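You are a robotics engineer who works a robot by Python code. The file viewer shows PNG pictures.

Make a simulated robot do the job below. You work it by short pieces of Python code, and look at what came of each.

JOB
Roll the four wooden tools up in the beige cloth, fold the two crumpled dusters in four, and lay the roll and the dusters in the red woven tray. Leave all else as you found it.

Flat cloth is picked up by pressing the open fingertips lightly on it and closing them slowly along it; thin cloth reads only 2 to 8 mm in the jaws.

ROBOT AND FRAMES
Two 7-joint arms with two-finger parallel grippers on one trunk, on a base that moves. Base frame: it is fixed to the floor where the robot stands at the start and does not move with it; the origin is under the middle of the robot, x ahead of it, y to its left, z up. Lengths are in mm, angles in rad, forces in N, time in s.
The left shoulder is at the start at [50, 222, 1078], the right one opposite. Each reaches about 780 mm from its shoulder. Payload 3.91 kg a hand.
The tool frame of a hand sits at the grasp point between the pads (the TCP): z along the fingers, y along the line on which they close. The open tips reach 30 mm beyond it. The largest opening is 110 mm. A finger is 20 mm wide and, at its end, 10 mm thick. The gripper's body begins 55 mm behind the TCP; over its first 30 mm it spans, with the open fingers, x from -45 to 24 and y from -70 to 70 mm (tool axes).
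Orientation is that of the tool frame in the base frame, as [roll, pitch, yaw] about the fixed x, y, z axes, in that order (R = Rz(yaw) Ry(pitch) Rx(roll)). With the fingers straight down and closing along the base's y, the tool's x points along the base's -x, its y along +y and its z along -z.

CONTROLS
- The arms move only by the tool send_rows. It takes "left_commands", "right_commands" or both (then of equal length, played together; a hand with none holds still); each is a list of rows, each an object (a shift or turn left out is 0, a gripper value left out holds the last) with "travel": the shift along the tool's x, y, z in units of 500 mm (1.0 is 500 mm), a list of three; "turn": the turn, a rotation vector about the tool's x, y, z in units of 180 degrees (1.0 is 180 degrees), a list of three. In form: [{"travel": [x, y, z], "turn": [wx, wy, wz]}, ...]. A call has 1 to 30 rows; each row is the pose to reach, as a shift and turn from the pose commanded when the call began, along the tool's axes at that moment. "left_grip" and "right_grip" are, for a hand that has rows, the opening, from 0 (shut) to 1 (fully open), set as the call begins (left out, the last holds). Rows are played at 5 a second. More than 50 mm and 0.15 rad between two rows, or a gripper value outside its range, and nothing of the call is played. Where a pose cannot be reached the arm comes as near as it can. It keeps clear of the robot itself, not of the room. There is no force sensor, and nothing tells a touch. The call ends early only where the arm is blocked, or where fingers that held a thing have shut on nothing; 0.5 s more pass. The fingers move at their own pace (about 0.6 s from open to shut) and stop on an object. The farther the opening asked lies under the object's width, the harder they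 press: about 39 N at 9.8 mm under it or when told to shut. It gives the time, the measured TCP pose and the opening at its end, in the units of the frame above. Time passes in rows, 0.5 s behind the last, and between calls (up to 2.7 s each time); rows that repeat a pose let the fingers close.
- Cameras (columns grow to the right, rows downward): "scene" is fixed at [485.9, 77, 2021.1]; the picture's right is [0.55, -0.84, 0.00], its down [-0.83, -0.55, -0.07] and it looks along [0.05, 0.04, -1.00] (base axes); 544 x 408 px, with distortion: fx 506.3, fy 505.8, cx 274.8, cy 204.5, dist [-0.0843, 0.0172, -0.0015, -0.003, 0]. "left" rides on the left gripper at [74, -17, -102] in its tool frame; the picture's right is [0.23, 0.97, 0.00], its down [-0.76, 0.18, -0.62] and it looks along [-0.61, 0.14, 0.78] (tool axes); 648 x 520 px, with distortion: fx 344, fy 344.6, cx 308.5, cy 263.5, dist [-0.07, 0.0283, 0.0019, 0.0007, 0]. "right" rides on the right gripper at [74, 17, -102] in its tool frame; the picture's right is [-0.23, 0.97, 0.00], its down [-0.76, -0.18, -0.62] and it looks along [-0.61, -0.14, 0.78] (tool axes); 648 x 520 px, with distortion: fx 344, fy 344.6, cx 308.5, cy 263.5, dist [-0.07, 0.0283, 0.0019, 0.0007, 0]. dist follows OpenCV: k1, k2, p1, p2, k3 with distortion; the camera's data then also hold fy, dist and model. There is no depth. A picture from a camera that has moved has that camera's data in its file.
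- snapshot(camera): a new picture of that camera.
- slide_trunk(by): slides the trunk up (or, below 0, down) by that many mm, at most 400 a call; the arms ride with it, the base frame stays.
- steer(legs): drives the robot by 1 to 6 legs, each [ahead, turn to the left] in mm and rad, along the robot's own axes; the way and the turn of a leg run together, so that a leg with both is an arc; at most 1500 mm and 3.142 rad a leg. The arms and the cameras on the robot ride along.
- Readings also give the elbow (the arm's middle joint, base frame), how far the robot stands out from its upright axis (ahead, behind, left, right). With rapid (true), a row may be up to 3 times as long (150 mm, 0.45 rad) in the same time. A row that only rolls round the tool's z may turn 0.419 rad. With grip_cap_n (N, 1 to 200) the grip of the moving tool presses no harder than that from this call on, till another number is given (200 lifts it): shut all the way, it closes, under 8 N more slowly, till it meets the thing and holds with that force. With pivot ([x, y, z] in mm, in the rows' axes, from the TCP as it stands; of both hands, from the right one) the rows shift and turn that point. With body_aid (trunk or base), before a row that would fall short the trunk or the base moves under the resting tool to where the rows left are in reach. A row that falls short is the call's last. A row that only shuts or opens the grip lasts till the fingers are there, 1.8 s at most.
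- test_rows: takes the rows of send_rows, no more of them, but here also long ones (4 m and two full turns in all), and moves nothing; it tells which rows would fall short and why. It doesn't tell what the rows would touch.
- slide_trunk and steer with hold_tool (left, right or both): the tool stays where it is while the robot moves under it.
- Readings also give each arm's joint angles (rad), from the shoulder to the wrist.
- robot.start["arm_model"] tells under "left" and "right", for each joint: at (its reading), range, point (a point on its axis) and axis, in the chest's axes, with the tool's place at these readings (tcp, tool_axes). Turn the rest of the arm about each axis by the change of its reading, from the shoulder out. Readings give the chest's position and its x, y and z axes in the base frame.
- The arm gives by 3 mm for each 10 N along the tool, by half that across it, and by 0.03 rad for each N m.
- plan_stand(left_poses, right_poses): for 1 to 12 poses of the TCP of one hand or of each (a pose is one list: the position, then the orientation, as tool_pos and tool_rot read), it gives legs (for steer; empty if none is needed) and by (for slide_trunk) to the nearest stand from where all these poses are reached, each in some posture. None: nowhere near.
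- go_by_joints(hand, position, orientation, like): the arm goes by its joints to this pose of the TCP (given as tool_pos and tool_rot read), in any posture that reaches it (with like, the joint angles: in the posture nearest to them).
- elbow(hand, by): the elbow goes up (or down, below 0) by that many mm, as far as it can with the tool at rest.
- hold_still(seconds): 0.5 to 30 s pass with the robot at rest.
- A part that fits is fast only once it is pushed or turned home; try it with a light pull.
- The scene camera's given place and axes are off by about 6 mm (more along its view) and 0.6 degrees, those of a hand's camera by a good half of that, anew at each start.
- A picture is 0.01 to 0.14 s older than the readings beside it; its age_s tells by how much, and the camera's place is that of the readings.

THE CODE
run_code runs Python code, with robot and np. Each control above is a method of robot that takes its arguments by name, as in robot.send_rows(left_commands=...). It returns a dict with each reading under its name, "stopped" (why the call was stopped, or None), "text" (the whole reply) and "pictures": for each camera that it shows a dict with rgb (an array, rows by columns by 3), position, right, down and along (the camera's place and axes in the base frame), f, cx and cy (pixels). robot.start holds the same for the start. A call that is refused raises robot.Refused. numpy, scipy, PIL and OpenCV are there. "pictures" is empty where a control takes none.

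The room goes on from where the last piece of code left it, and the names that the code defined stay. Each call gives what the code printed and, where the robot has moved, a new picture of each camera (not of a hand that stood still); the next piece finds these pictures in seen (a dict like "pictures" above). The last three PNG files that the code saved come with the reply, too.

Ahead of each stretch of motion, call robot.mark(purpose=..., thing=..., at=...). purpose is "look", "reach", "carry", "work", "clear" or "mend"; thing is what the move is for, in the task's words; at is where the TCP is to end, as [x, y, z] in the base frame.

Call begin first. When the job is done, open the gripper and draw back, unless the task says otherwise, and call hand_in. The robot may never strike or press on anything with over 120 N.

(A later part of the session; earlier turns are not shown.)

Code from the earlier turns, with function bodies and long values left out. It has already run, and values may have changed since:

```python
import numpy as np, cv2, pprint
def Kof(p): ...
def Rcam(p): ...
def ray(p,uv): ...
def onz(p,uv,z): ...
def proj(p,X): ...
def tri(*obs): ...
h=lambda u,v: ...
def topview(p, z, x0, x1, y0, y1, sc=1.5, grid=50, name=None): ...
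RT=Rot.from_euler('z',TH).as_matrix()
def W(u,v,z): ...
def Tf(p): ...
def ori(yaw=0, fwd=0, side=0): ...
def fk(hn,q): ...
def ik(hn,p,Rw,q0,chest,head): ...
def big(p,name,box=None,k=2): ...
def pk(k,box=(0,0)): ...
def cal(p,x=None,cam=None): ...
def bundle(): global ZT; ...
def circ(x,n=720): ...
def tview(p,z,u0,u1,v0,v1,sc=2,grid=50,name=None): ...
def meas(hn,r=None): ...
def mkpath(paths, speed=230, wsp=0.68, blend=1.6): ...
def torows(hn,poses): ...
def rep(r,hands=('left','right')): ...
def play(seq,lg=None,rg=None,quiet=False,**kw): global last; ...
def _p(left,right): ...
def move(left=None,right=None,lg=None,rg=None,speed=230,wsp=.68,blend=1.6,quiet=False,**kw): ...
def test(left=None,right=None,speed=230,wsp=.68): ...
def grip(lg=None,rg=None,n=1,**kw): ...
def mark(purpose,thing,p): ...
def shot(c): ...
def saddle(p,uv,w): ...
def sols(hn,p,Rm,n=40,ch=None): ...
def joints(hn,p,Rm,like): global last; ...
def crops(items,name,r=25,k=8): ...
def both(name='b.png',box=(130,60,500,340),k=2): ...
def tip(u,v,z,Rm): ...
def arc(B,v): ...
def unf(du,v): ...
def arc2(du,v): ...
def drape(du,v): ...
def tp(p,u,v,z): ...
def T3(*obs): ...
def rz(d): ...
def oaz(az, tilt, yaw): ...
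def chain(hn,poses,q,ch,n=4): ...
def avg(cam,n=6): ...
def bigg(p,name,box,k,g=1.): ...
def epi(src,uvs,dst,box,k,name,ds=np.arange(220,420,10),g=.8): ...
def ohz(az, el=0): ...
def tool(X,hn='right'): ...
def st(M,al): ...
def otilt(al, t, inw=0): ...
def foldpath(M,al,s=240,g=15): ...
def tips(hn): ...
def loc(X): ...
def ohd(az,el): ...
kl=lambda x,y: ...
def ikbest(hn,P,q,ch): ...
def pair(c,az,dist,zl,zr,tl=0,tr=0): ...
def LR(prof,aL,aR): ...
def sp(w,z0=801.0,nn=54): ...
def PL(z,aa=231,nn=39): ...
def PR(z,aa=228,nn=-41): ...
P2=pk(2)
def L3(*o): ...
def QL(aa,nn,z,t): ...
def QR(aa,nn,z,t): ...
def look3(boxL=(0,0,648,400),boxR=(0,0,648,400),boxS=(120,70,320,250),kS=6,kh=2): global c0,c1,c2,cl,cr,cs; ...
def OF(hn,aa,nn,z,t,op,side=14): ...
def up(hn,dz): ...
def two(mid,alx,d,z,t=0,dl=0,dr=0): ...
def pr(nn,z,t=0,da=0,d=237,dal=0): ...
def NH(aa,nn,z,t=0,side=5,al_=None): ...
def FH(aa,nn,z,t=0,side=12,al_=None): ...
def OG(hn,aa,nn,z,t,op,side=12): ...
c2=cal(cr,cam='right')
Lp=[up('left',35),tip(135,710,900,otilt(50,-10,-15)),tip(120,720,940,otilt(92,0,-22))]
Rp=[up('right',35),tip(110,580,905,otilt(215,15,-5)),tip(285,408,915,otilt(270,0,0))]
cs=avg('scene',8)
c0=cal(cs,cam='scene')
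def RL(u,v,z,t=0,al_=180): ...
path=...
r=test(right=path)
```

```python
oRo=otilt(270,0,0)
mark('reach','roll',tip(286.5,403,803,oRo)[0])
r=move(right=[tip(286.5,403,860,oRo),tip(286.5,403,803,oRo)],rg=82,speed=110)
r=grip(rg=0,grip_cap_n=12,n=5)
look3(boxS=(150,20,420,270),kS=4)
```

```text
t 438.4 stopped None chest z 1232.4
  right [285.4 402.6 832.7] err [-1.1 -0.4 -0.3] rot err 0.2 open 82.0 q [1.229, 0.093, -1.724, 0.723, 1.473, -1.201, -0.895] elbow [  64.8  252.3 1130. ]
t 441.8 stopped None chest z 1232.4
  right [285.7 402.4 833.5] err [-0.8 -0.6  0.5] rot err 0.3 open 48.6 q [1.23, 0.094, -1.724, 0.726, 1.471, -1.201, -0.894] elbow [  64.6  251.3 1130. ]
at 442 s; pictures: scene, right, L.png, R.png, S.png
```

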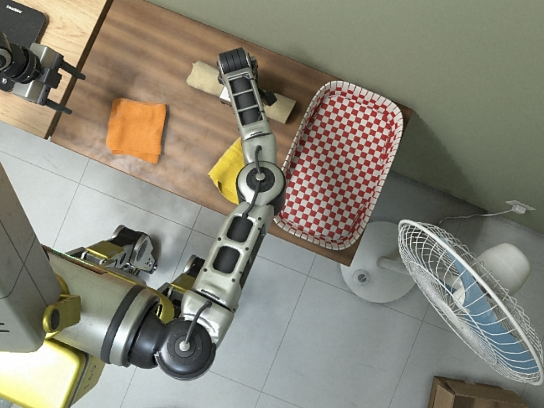

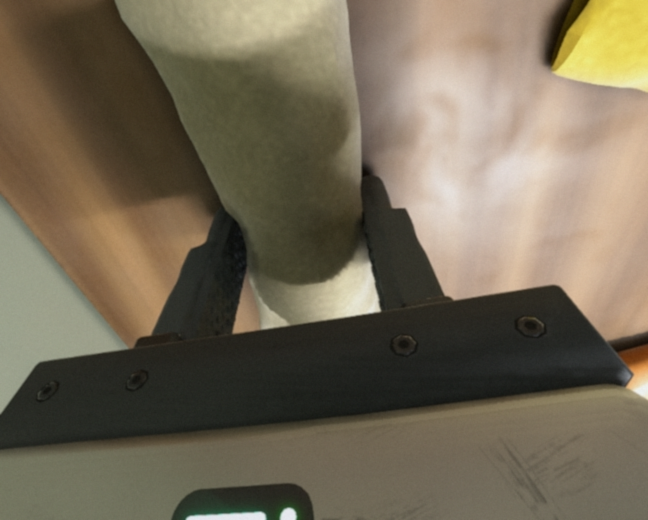

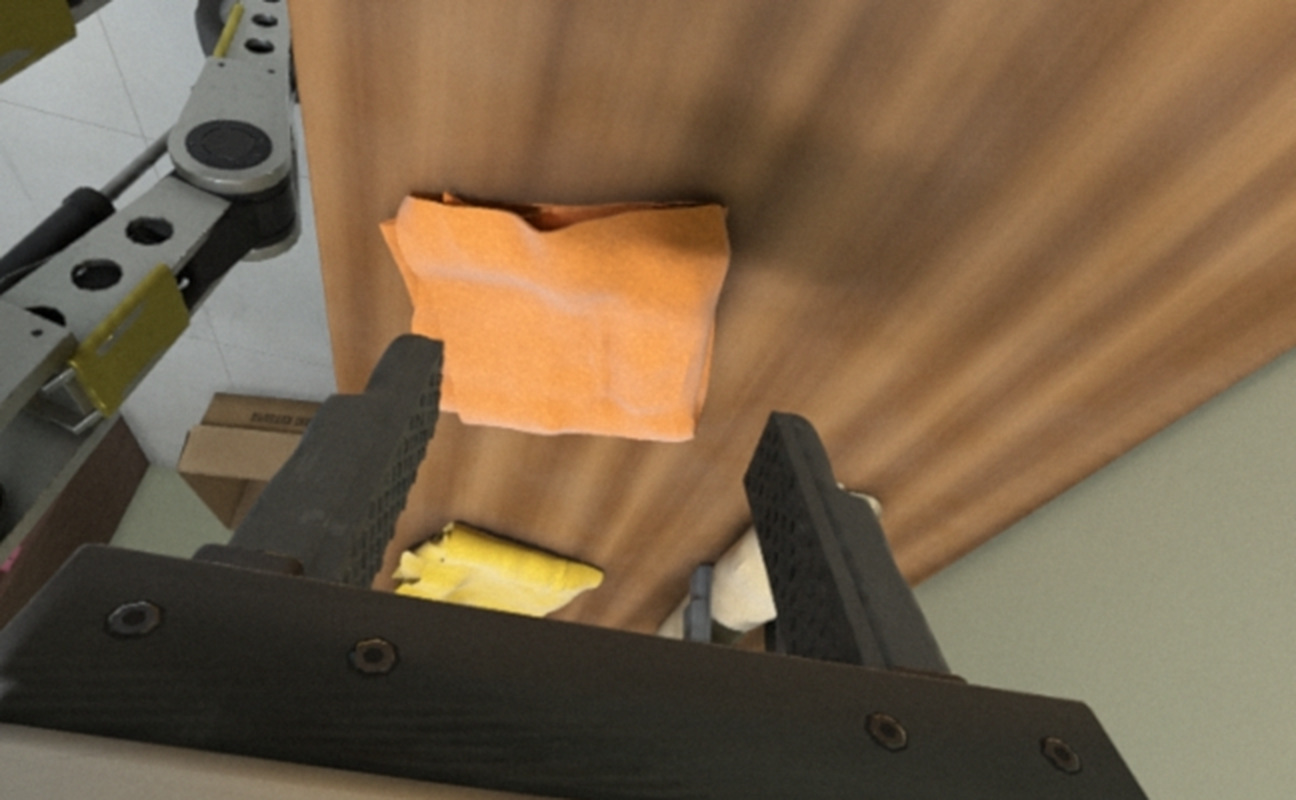

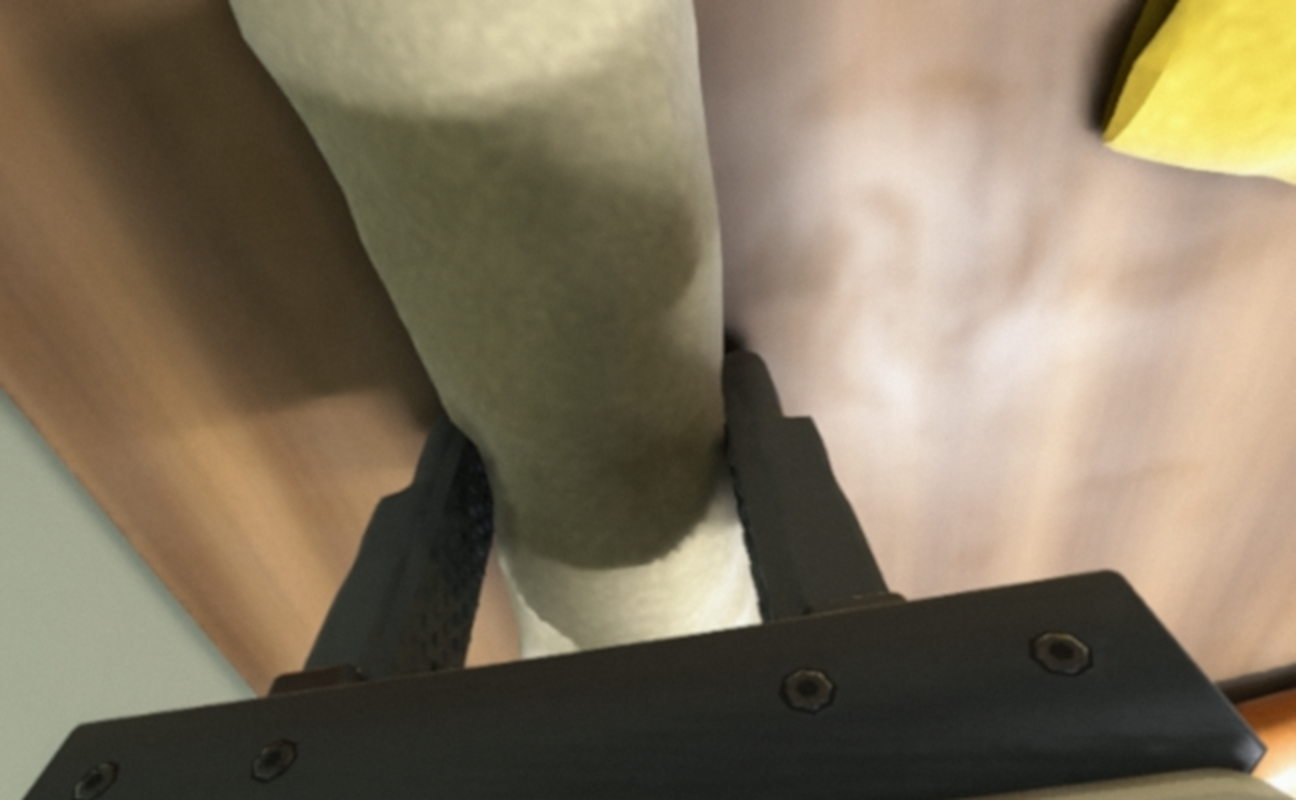

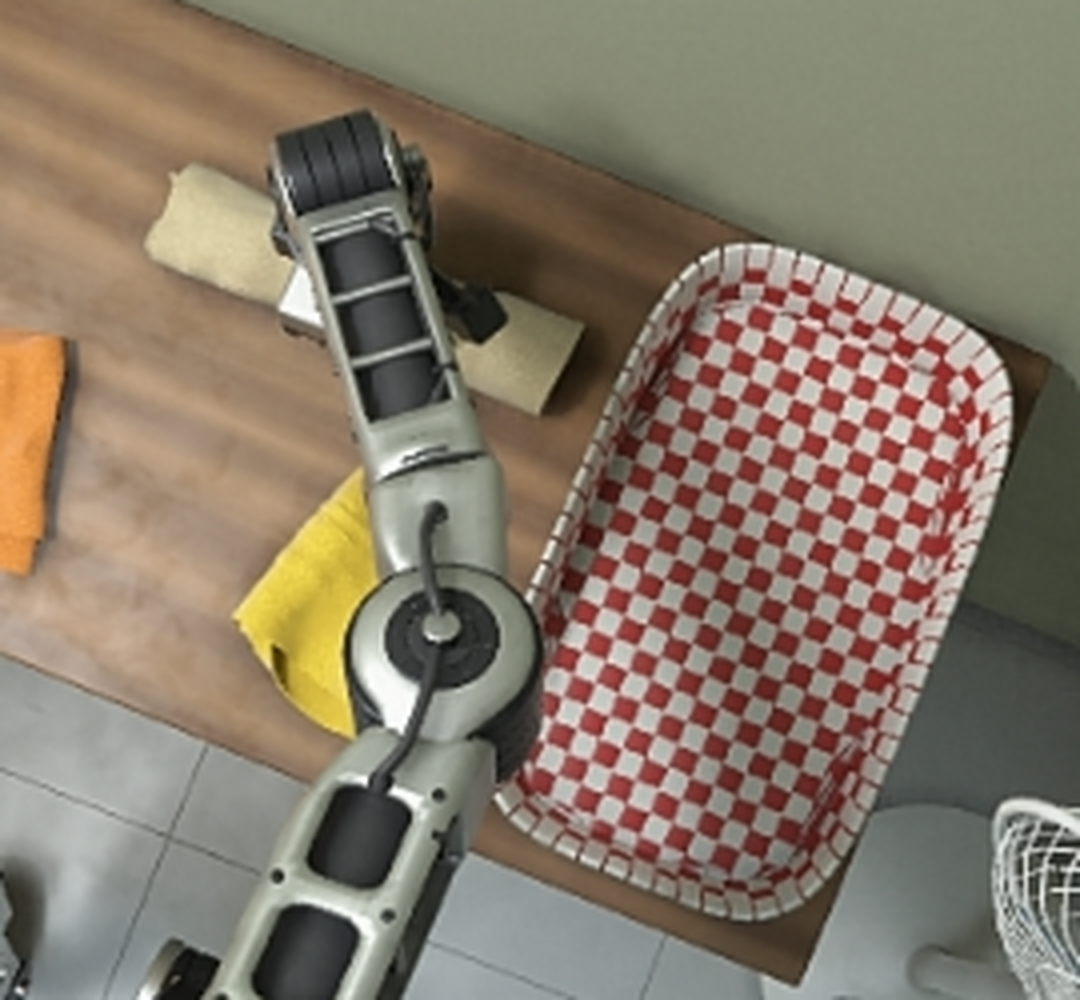

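```python
path=[tip(286.5,403,850,oRo),RL(275,385,905,-6,262),RL(240,270,935,-28,220),RL(205,130,925,-48),RL(205,98,895,-50)]
r=test(right=path); print(r['text'][:300]); assert 'every row is in reach' in r['text']
mark('carry','roll',RL(205,177,808)[0])
r=move(right=path,speed=150,wsp=.55)
look3(boxS=(200,40,420,270),kS=5)
```

```text
17 rows: every row is in reach
every row is in reach
t 447.2 stopped None chest z 1232.4
  right [204.4 121.4 914.8] err [-0.6  0.4  0.5] rot err 0.4 open 48.4 q [1.415, 0.656, -2.002, 1.464, 0.956, -1.735, 0.963] elbow [  27.    92.6 1186. ]
at 447 s; pictures: scene, right, L.png, R.png, S.png
```

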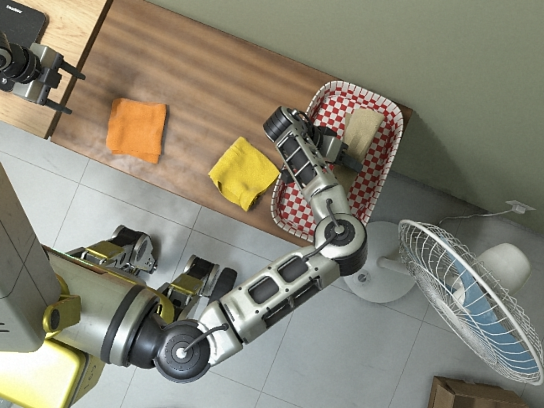

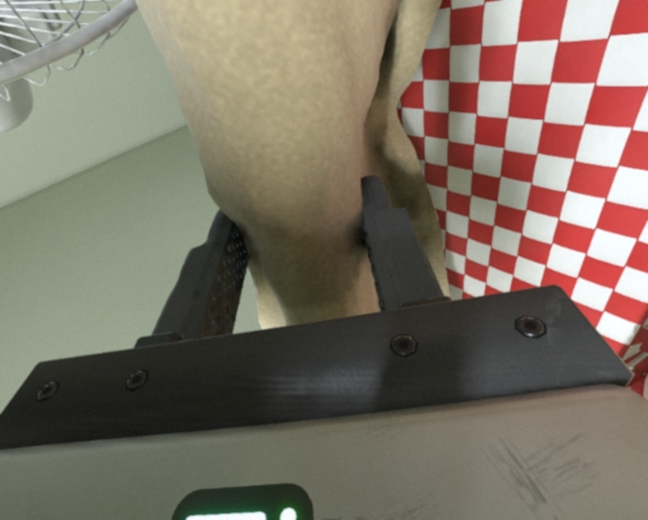

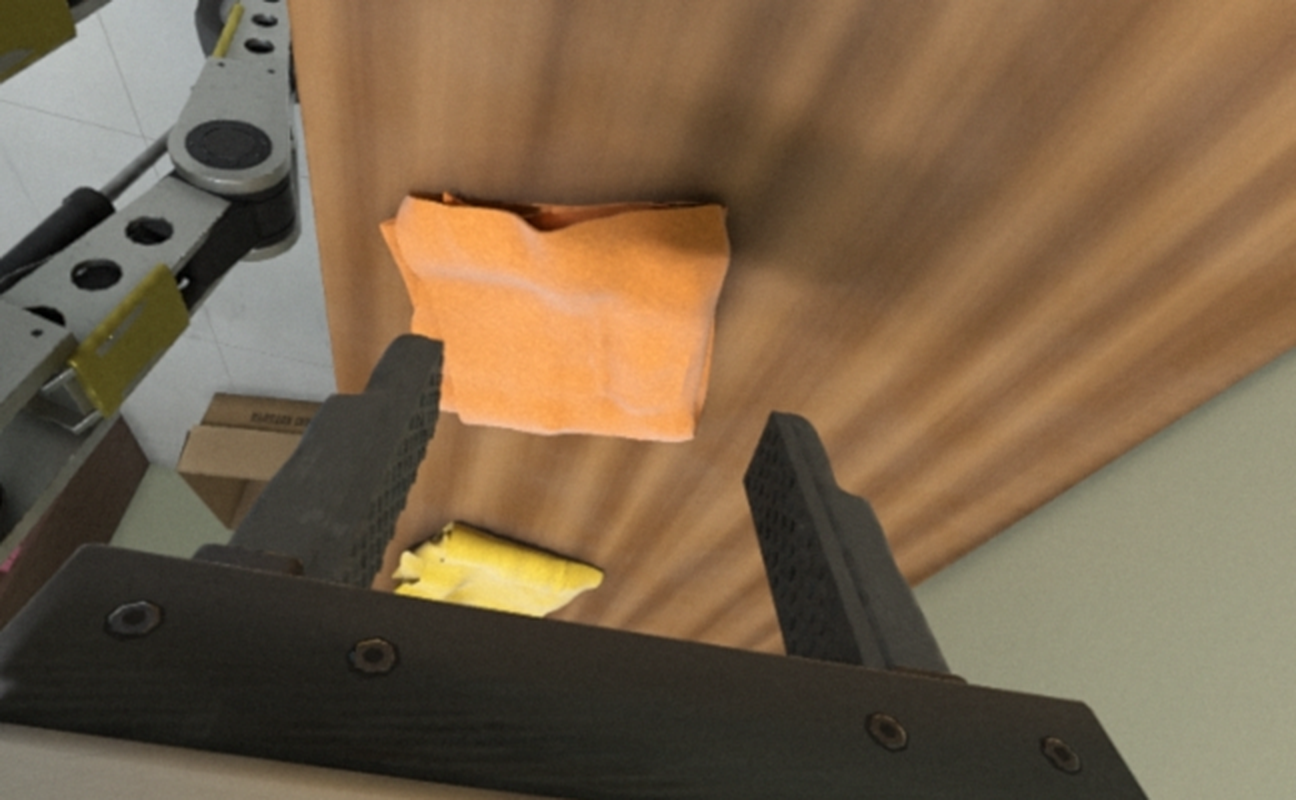

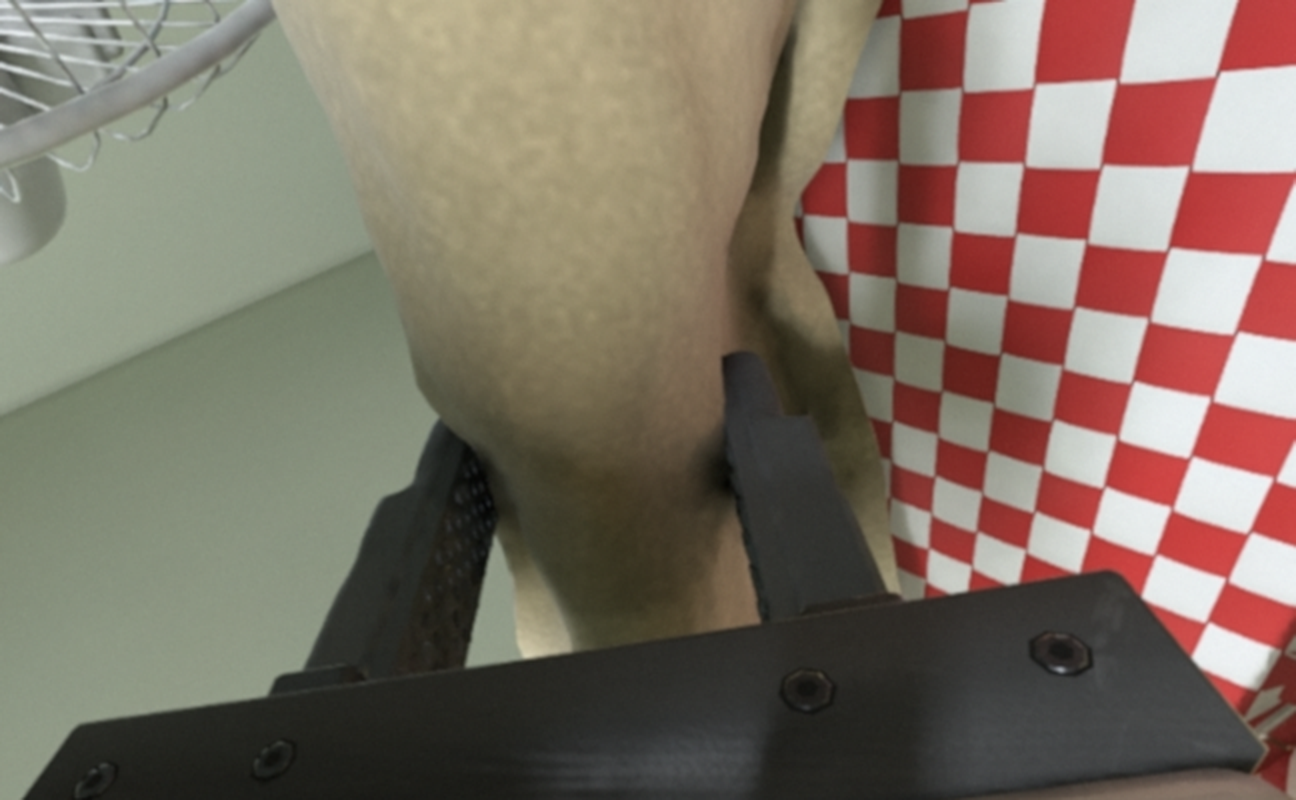

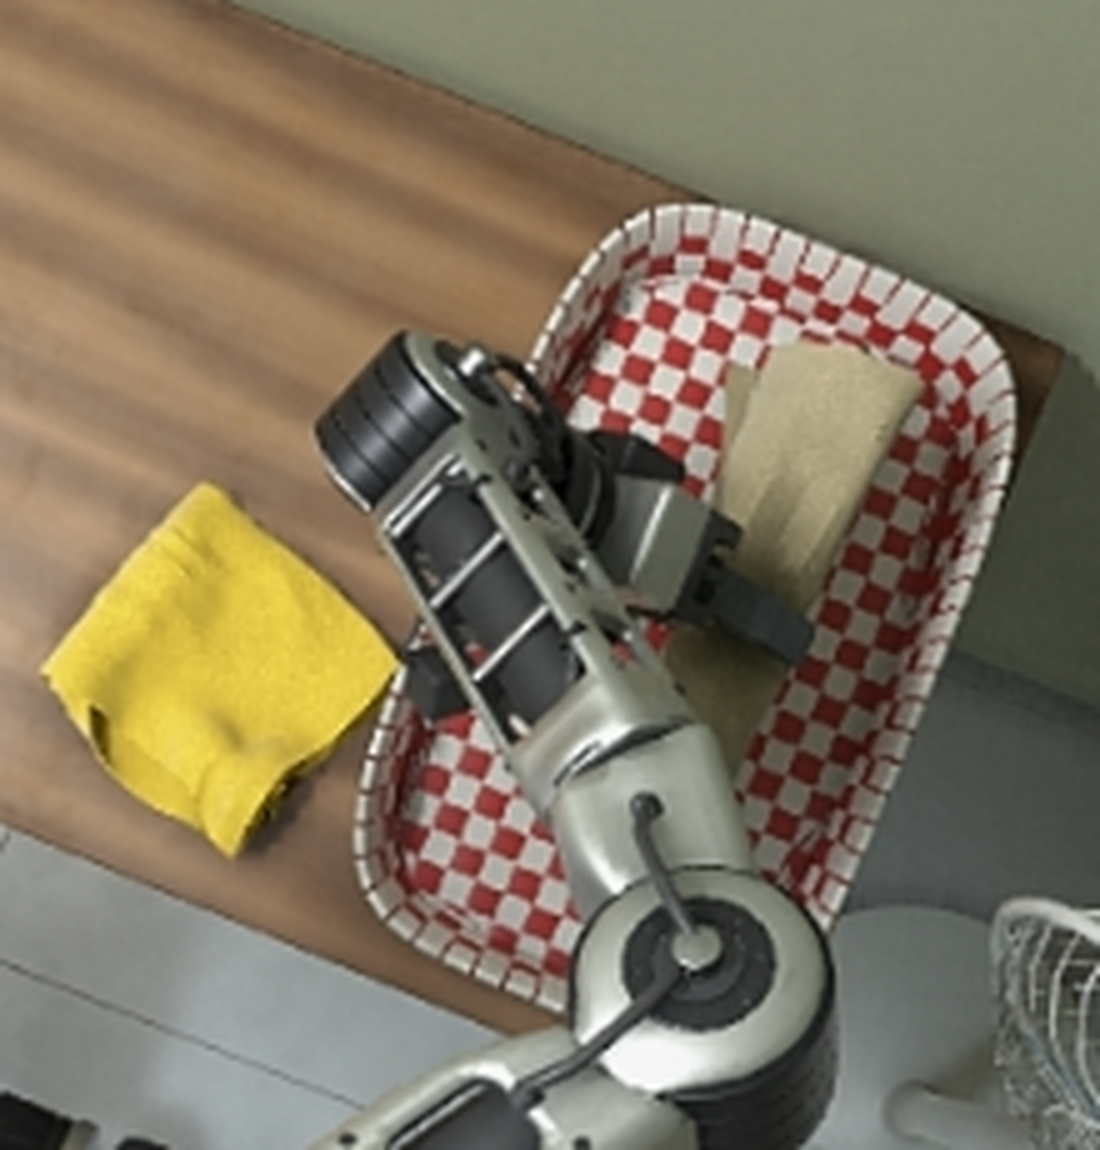

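```python
PS=pk(5,(200,40))
for q in [(880,0),(800,200),(830,300),(880,470),(897,595)]:
    o,d=ray(c2,P2(*q)); o=Tf(o); d=d@RT
    print(q,[np.round(o+d*(vv-o[1])/d[1],0).tolist() for vv in (95,110,125)])
print([Tf(onz(c0,PS(728,366),z)) for z in (820,840,860)])
print([Tf(onz(c0,PS(*q),895)) for q in [(775,348),(860,345),(920,380)]])
```

```text
(880, 0) [[146.0, 95.0, 788.0], [144.0, 110.0, 811.0], [142.0, 125.0, 834.0]]
(800, 200) [[181.0, 95.0, 822.0], [175.0, 110.0, 841.0], [168.0, 125.0, 859.0]]
(830, 300) [[211.0, 95.0, 812.0], [201.0, 110.0, 832.0], [190.0, 125.0, 852.0]]
(880, 470) [[284.0, 95.0, 789.0], [264.0, 110.0, 811.0], [244.0, 125.0, 834.0]]
(897, 595) [[358.0, 95.0, 775.0], [328.0, 110.0, 800.0], [299.0, 125.0, 824.0]]
[array([334.5, 149.5, 820. ]), array([328.9, 150.3, 840. ]), array([323.3, 151.2, 860. ])]
[array([329.5, 135.9, 895. ]), array([345.8, 100.4, 895. ]), array([341.3,  69.2, 895. ])]
at 447 s; pictures: none, as the robot has not moved
```

```python
path=[RL(205,76,872,-52),RL(205,88,851,-52),RL(205,124,840,-48)]
r=test(right=path); print(r['text'][:300]); assert 'every row is in reach' in r['text']
r=move(right=path,speed=70,wsp=.5)
look3(boxS=(200,40,420,270),kS=5)
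```

```text
4 rows: every row is in reach
every row is in reach
t 450.4 stopped None chest z 1232.4
  right [204.2 146.5 860.7] err [-0.8  0.2  0.6] rot err 0.3 open 48.2 q [1.285, 0.552, -1.976, 1.325, 0.93, -1.667, 1.004] elbow [  34.2  119.8 1150. ]
at 451 s; pictures: scene, right, L.png, R.png, S.png
```

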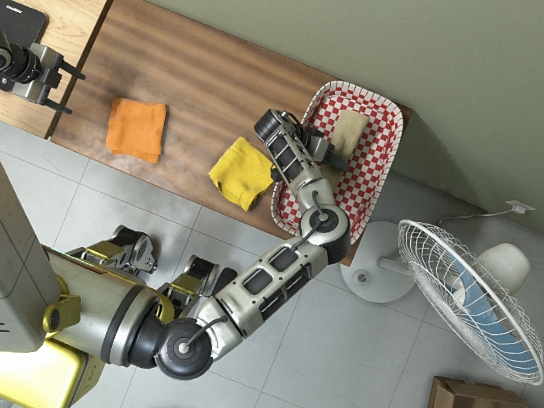

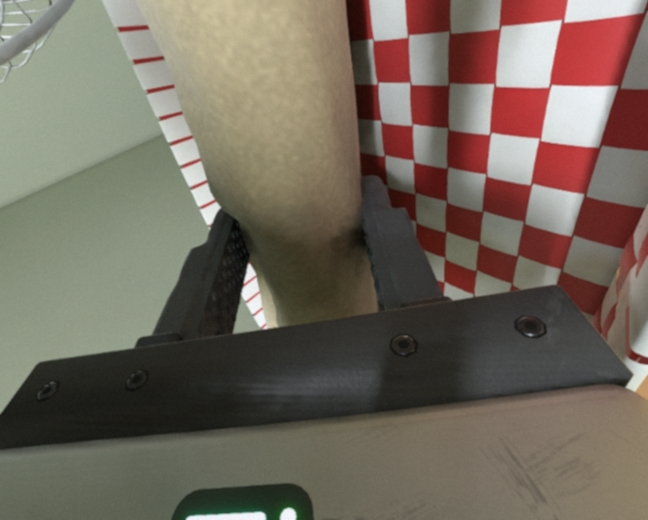

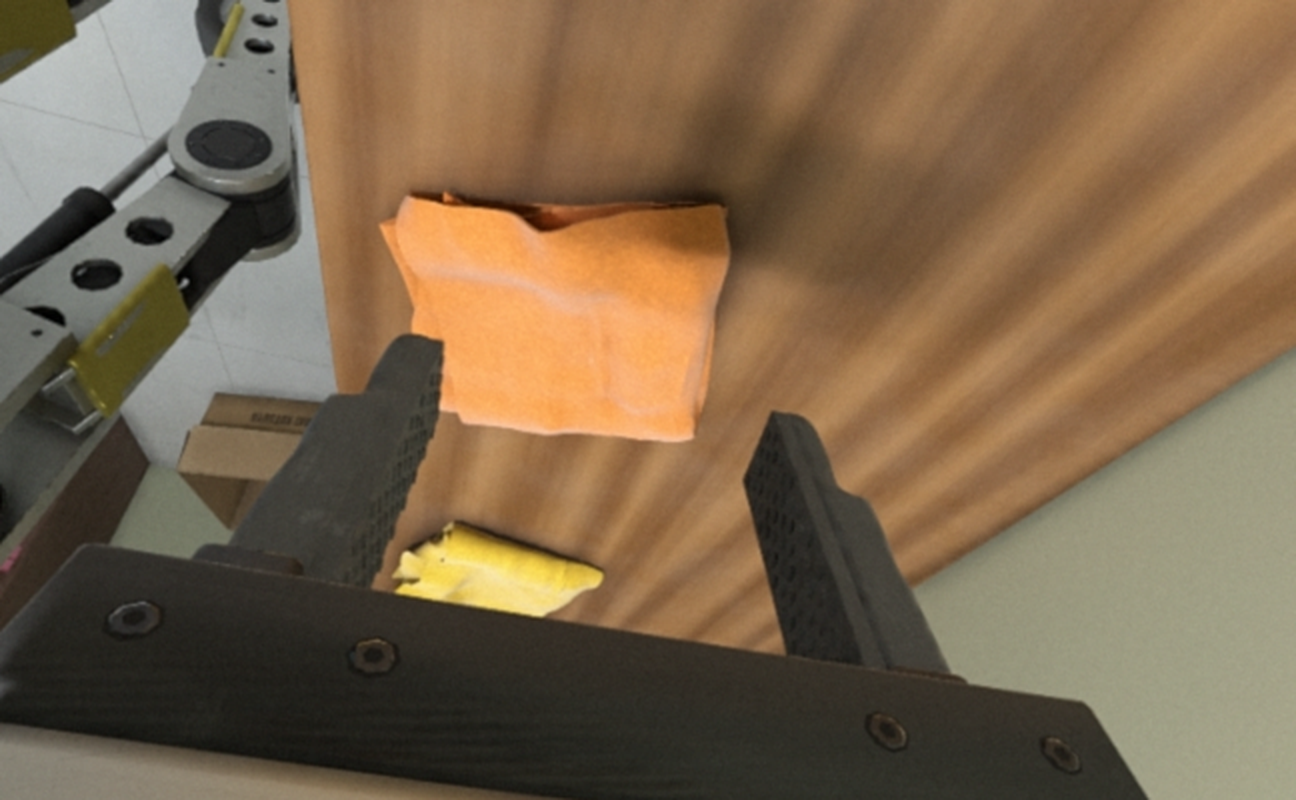

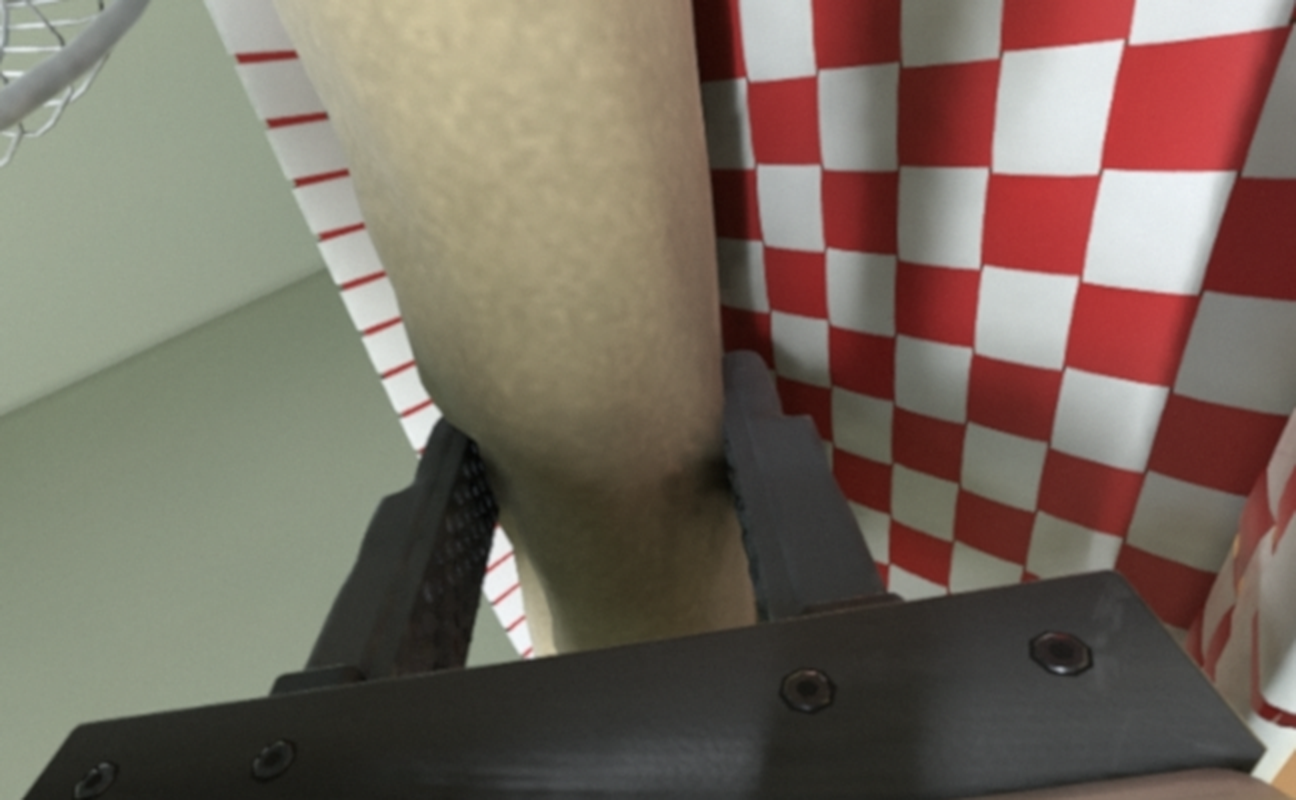

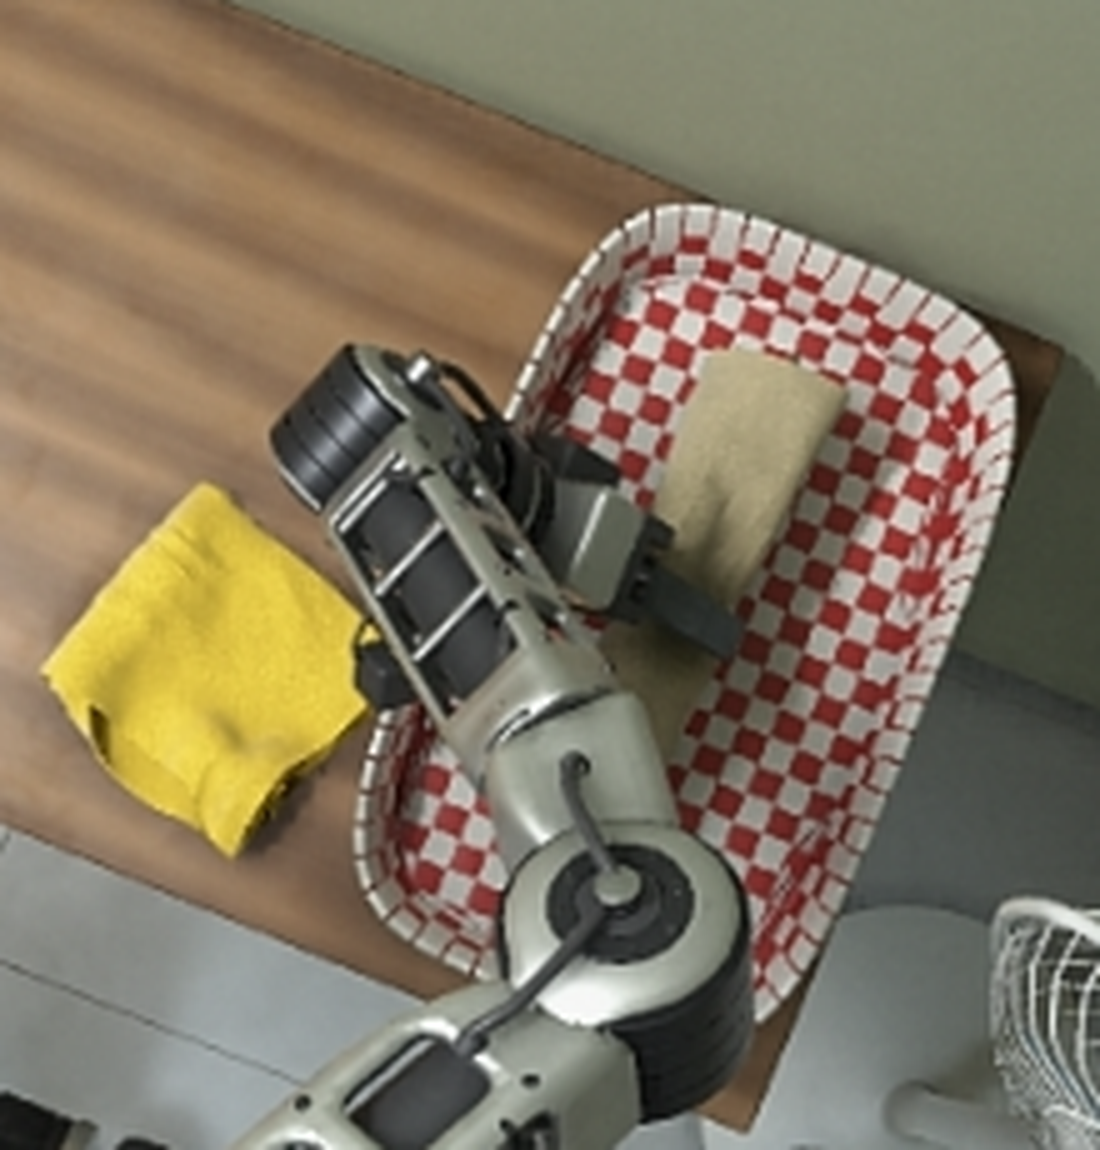

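```python
path=[RL(205,146,832,-36),RL(205,164,821,-20),RL(205,175,813,-6),RL(205,178,808.5,0)]
r=test(right=path); print(r['text'][:300]); assert 'every row is in reach' in r['text']
r=move(right=path,speed=70,wsp=.5)
look3(boxS=(200,40,420,270),kS=5)
```

```text
8 rows: every row is in reach
every row is in reach
t 455.7 stopped None chest z 1232.4
  right [204.3 178.5 839.1] err [-0.7  0.5  0.6] rot err 0.2 open 47.9 q [1.185, 0.859, -1.674, 1.403, 1.368, -1.143, 0.606] elbow [ -22.3   48.1 1152. ]
at 456 s; pictures: scene, right, L.png, R.png, S.png
```

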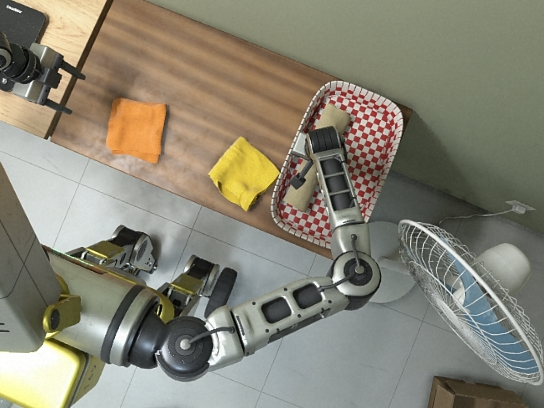

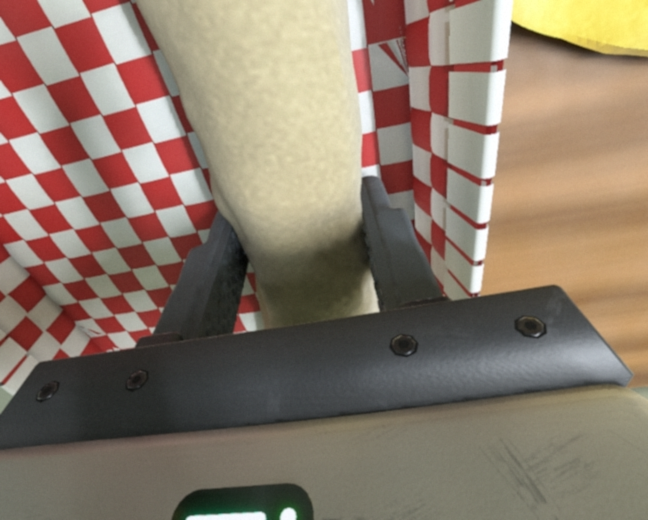

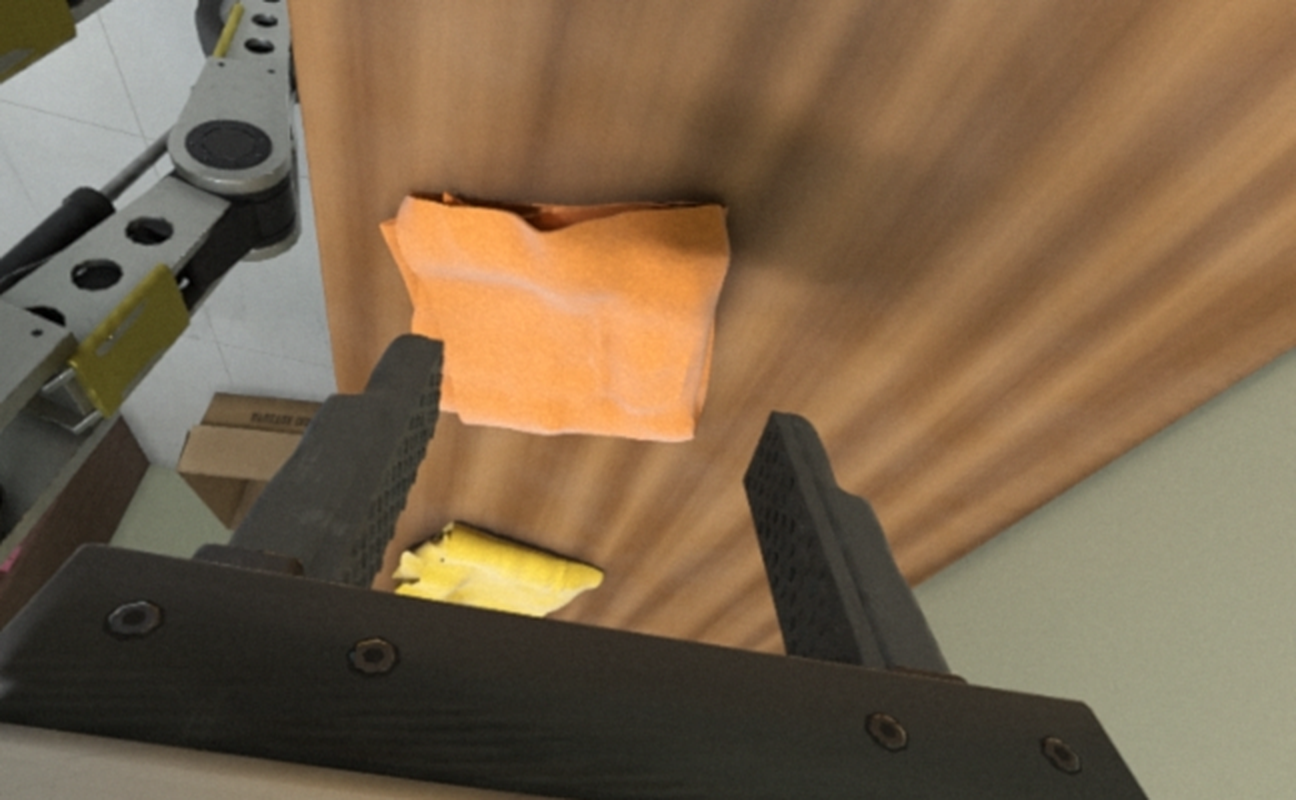

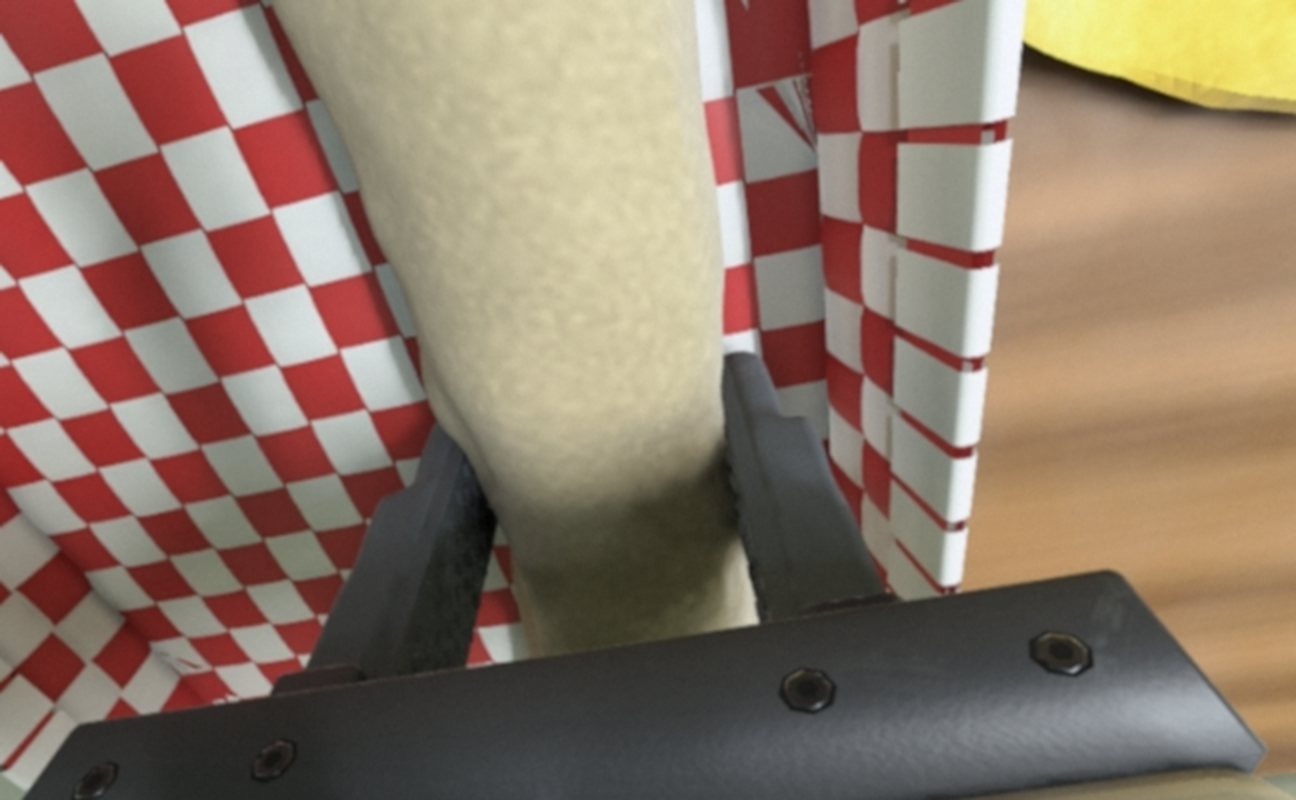

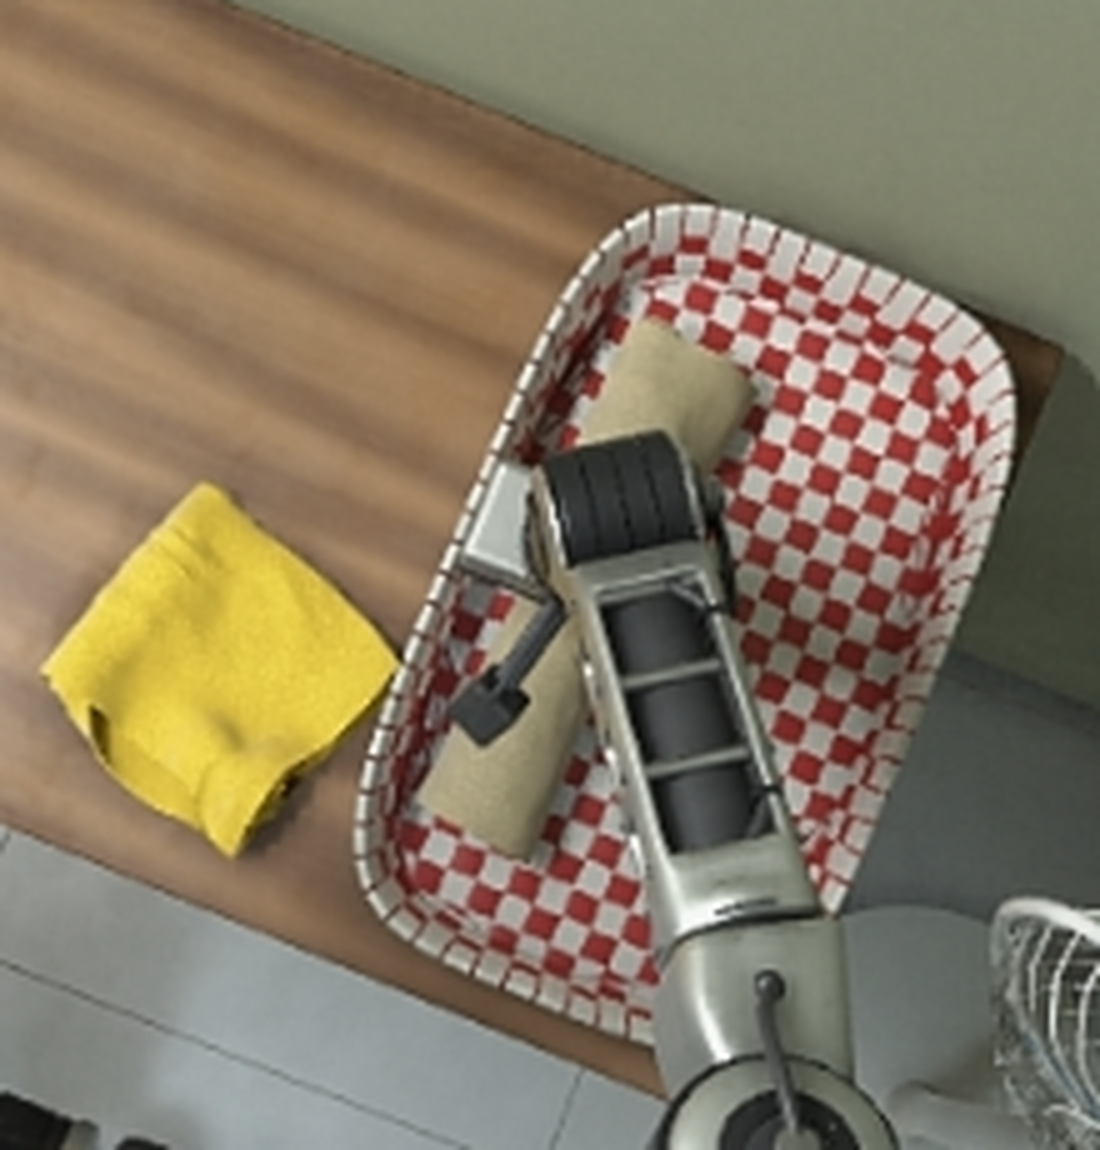

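```python
for z in (803,806,810):
    print(z,[np.round(Tf(onz(c2,P2(*q),z))[:2],1).tolist() for q in [(810,75),(822,215),(828,380),(745,183),(752,262),(235,128),(270,210),(305,283),(160,146),(203,230)]])
print([np.round(Tf(onz(c2,P2(*q),840)),1).tolist() for q in [(985,140),(965,360),(945,540),(1010,140),(985,360)]])
# floor height from the checker pitch seen by the scene camera (15 mm?) is checked by stereo on one pattern fault
print(T3((c2,P2(790,105)),(c0,PS(470,622))))
```

```text
803 [[149.3, 227.5], [172.7, 228.2], [207.6, 227.7], [164.0, 214.7], [178.7, 214.3], [133.9, 128.2], [147.9, 127.2], [162.3, 126.9], [133.1, 113.3], [148.0, 112.5]]
806 [[148.9, 226.9], [171.8, 227.6], [205.9, 227.0], [163.3, 214.4], [177.7, 214.0], [133.8, 129.8], [147.6, 128.8], [161.6, 128.5], [133.0, 115.2], [147.6, 114.4]]
810 [[148.4, 226.1], [170.6, 226.7], [203.7, 226.2], [162.4, 213.9], [176.3, 213.6], [133.8, 131.9], [147.1, 130.9], [160.7, 130.7], [133.0, 117.7], [147.1, 117.0]]
[[156.4, 241.5, 840.0], [187.8, 241.1, 840.0], [225.1, 240.3, 840.0], [157.0, 244.7, 840.0], [188.5, 244.2, 840.0]]
[160.6 219.5 822.1] [10.5, 10.5]
[160.6 219.5 822.1]
at 456 s; pictures: none, as the robot has not moved
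```

```python
r=play({'right':[RL(205,181,807,0)]})
mark('clear','roll',RL(205,180,880)[0])
r=play({'right':[RL(205,180,807,0),RL(205,178,807.5,0)]},rg=62)
r=play({'right':[RL(205,177,809,0),RL(205,177,825,0),RL(205,177,850,0),RL(203,180,880,0)]},rg=68)
look3(boxS=(200,40,420,270),kS=5)
```

```text
t 456.3 stopped None chest z 1232.5
  right [204.6 180.9 837.9] err [-0.4 -0.1  0.9] rot err 0.4 open 47.9 q [1.183, 0.852, -1.674, 1.403, 1.363, -1.143, 0.614] elbow [ -21.2   48.9 1150.9]
t 456.9 stopped None chest z 1232.4
  right [204.6 178.3 837.8] err [-0.4  0.3  0.3] rot err 0.3 open 62.0 q [1.182, 0.857, -1.669, 1.395, 1.375, -1.141, 0.595] elbow [ -22.3   48.1 1151. ]
t 458.2 stopped None chest z 1232.6
  right [202.7 179.7 910.8] err [-0.3 -0.3  0.8] rot err 0.3 open 68.0 q [1.314, 0.942, -1.641, 1.553, 1.422, -1.29, 0.641] elbow [ -31.6   31.5 1183. ]
at 458 s; pictures: scene, right, L.png, R.png, S.png
```

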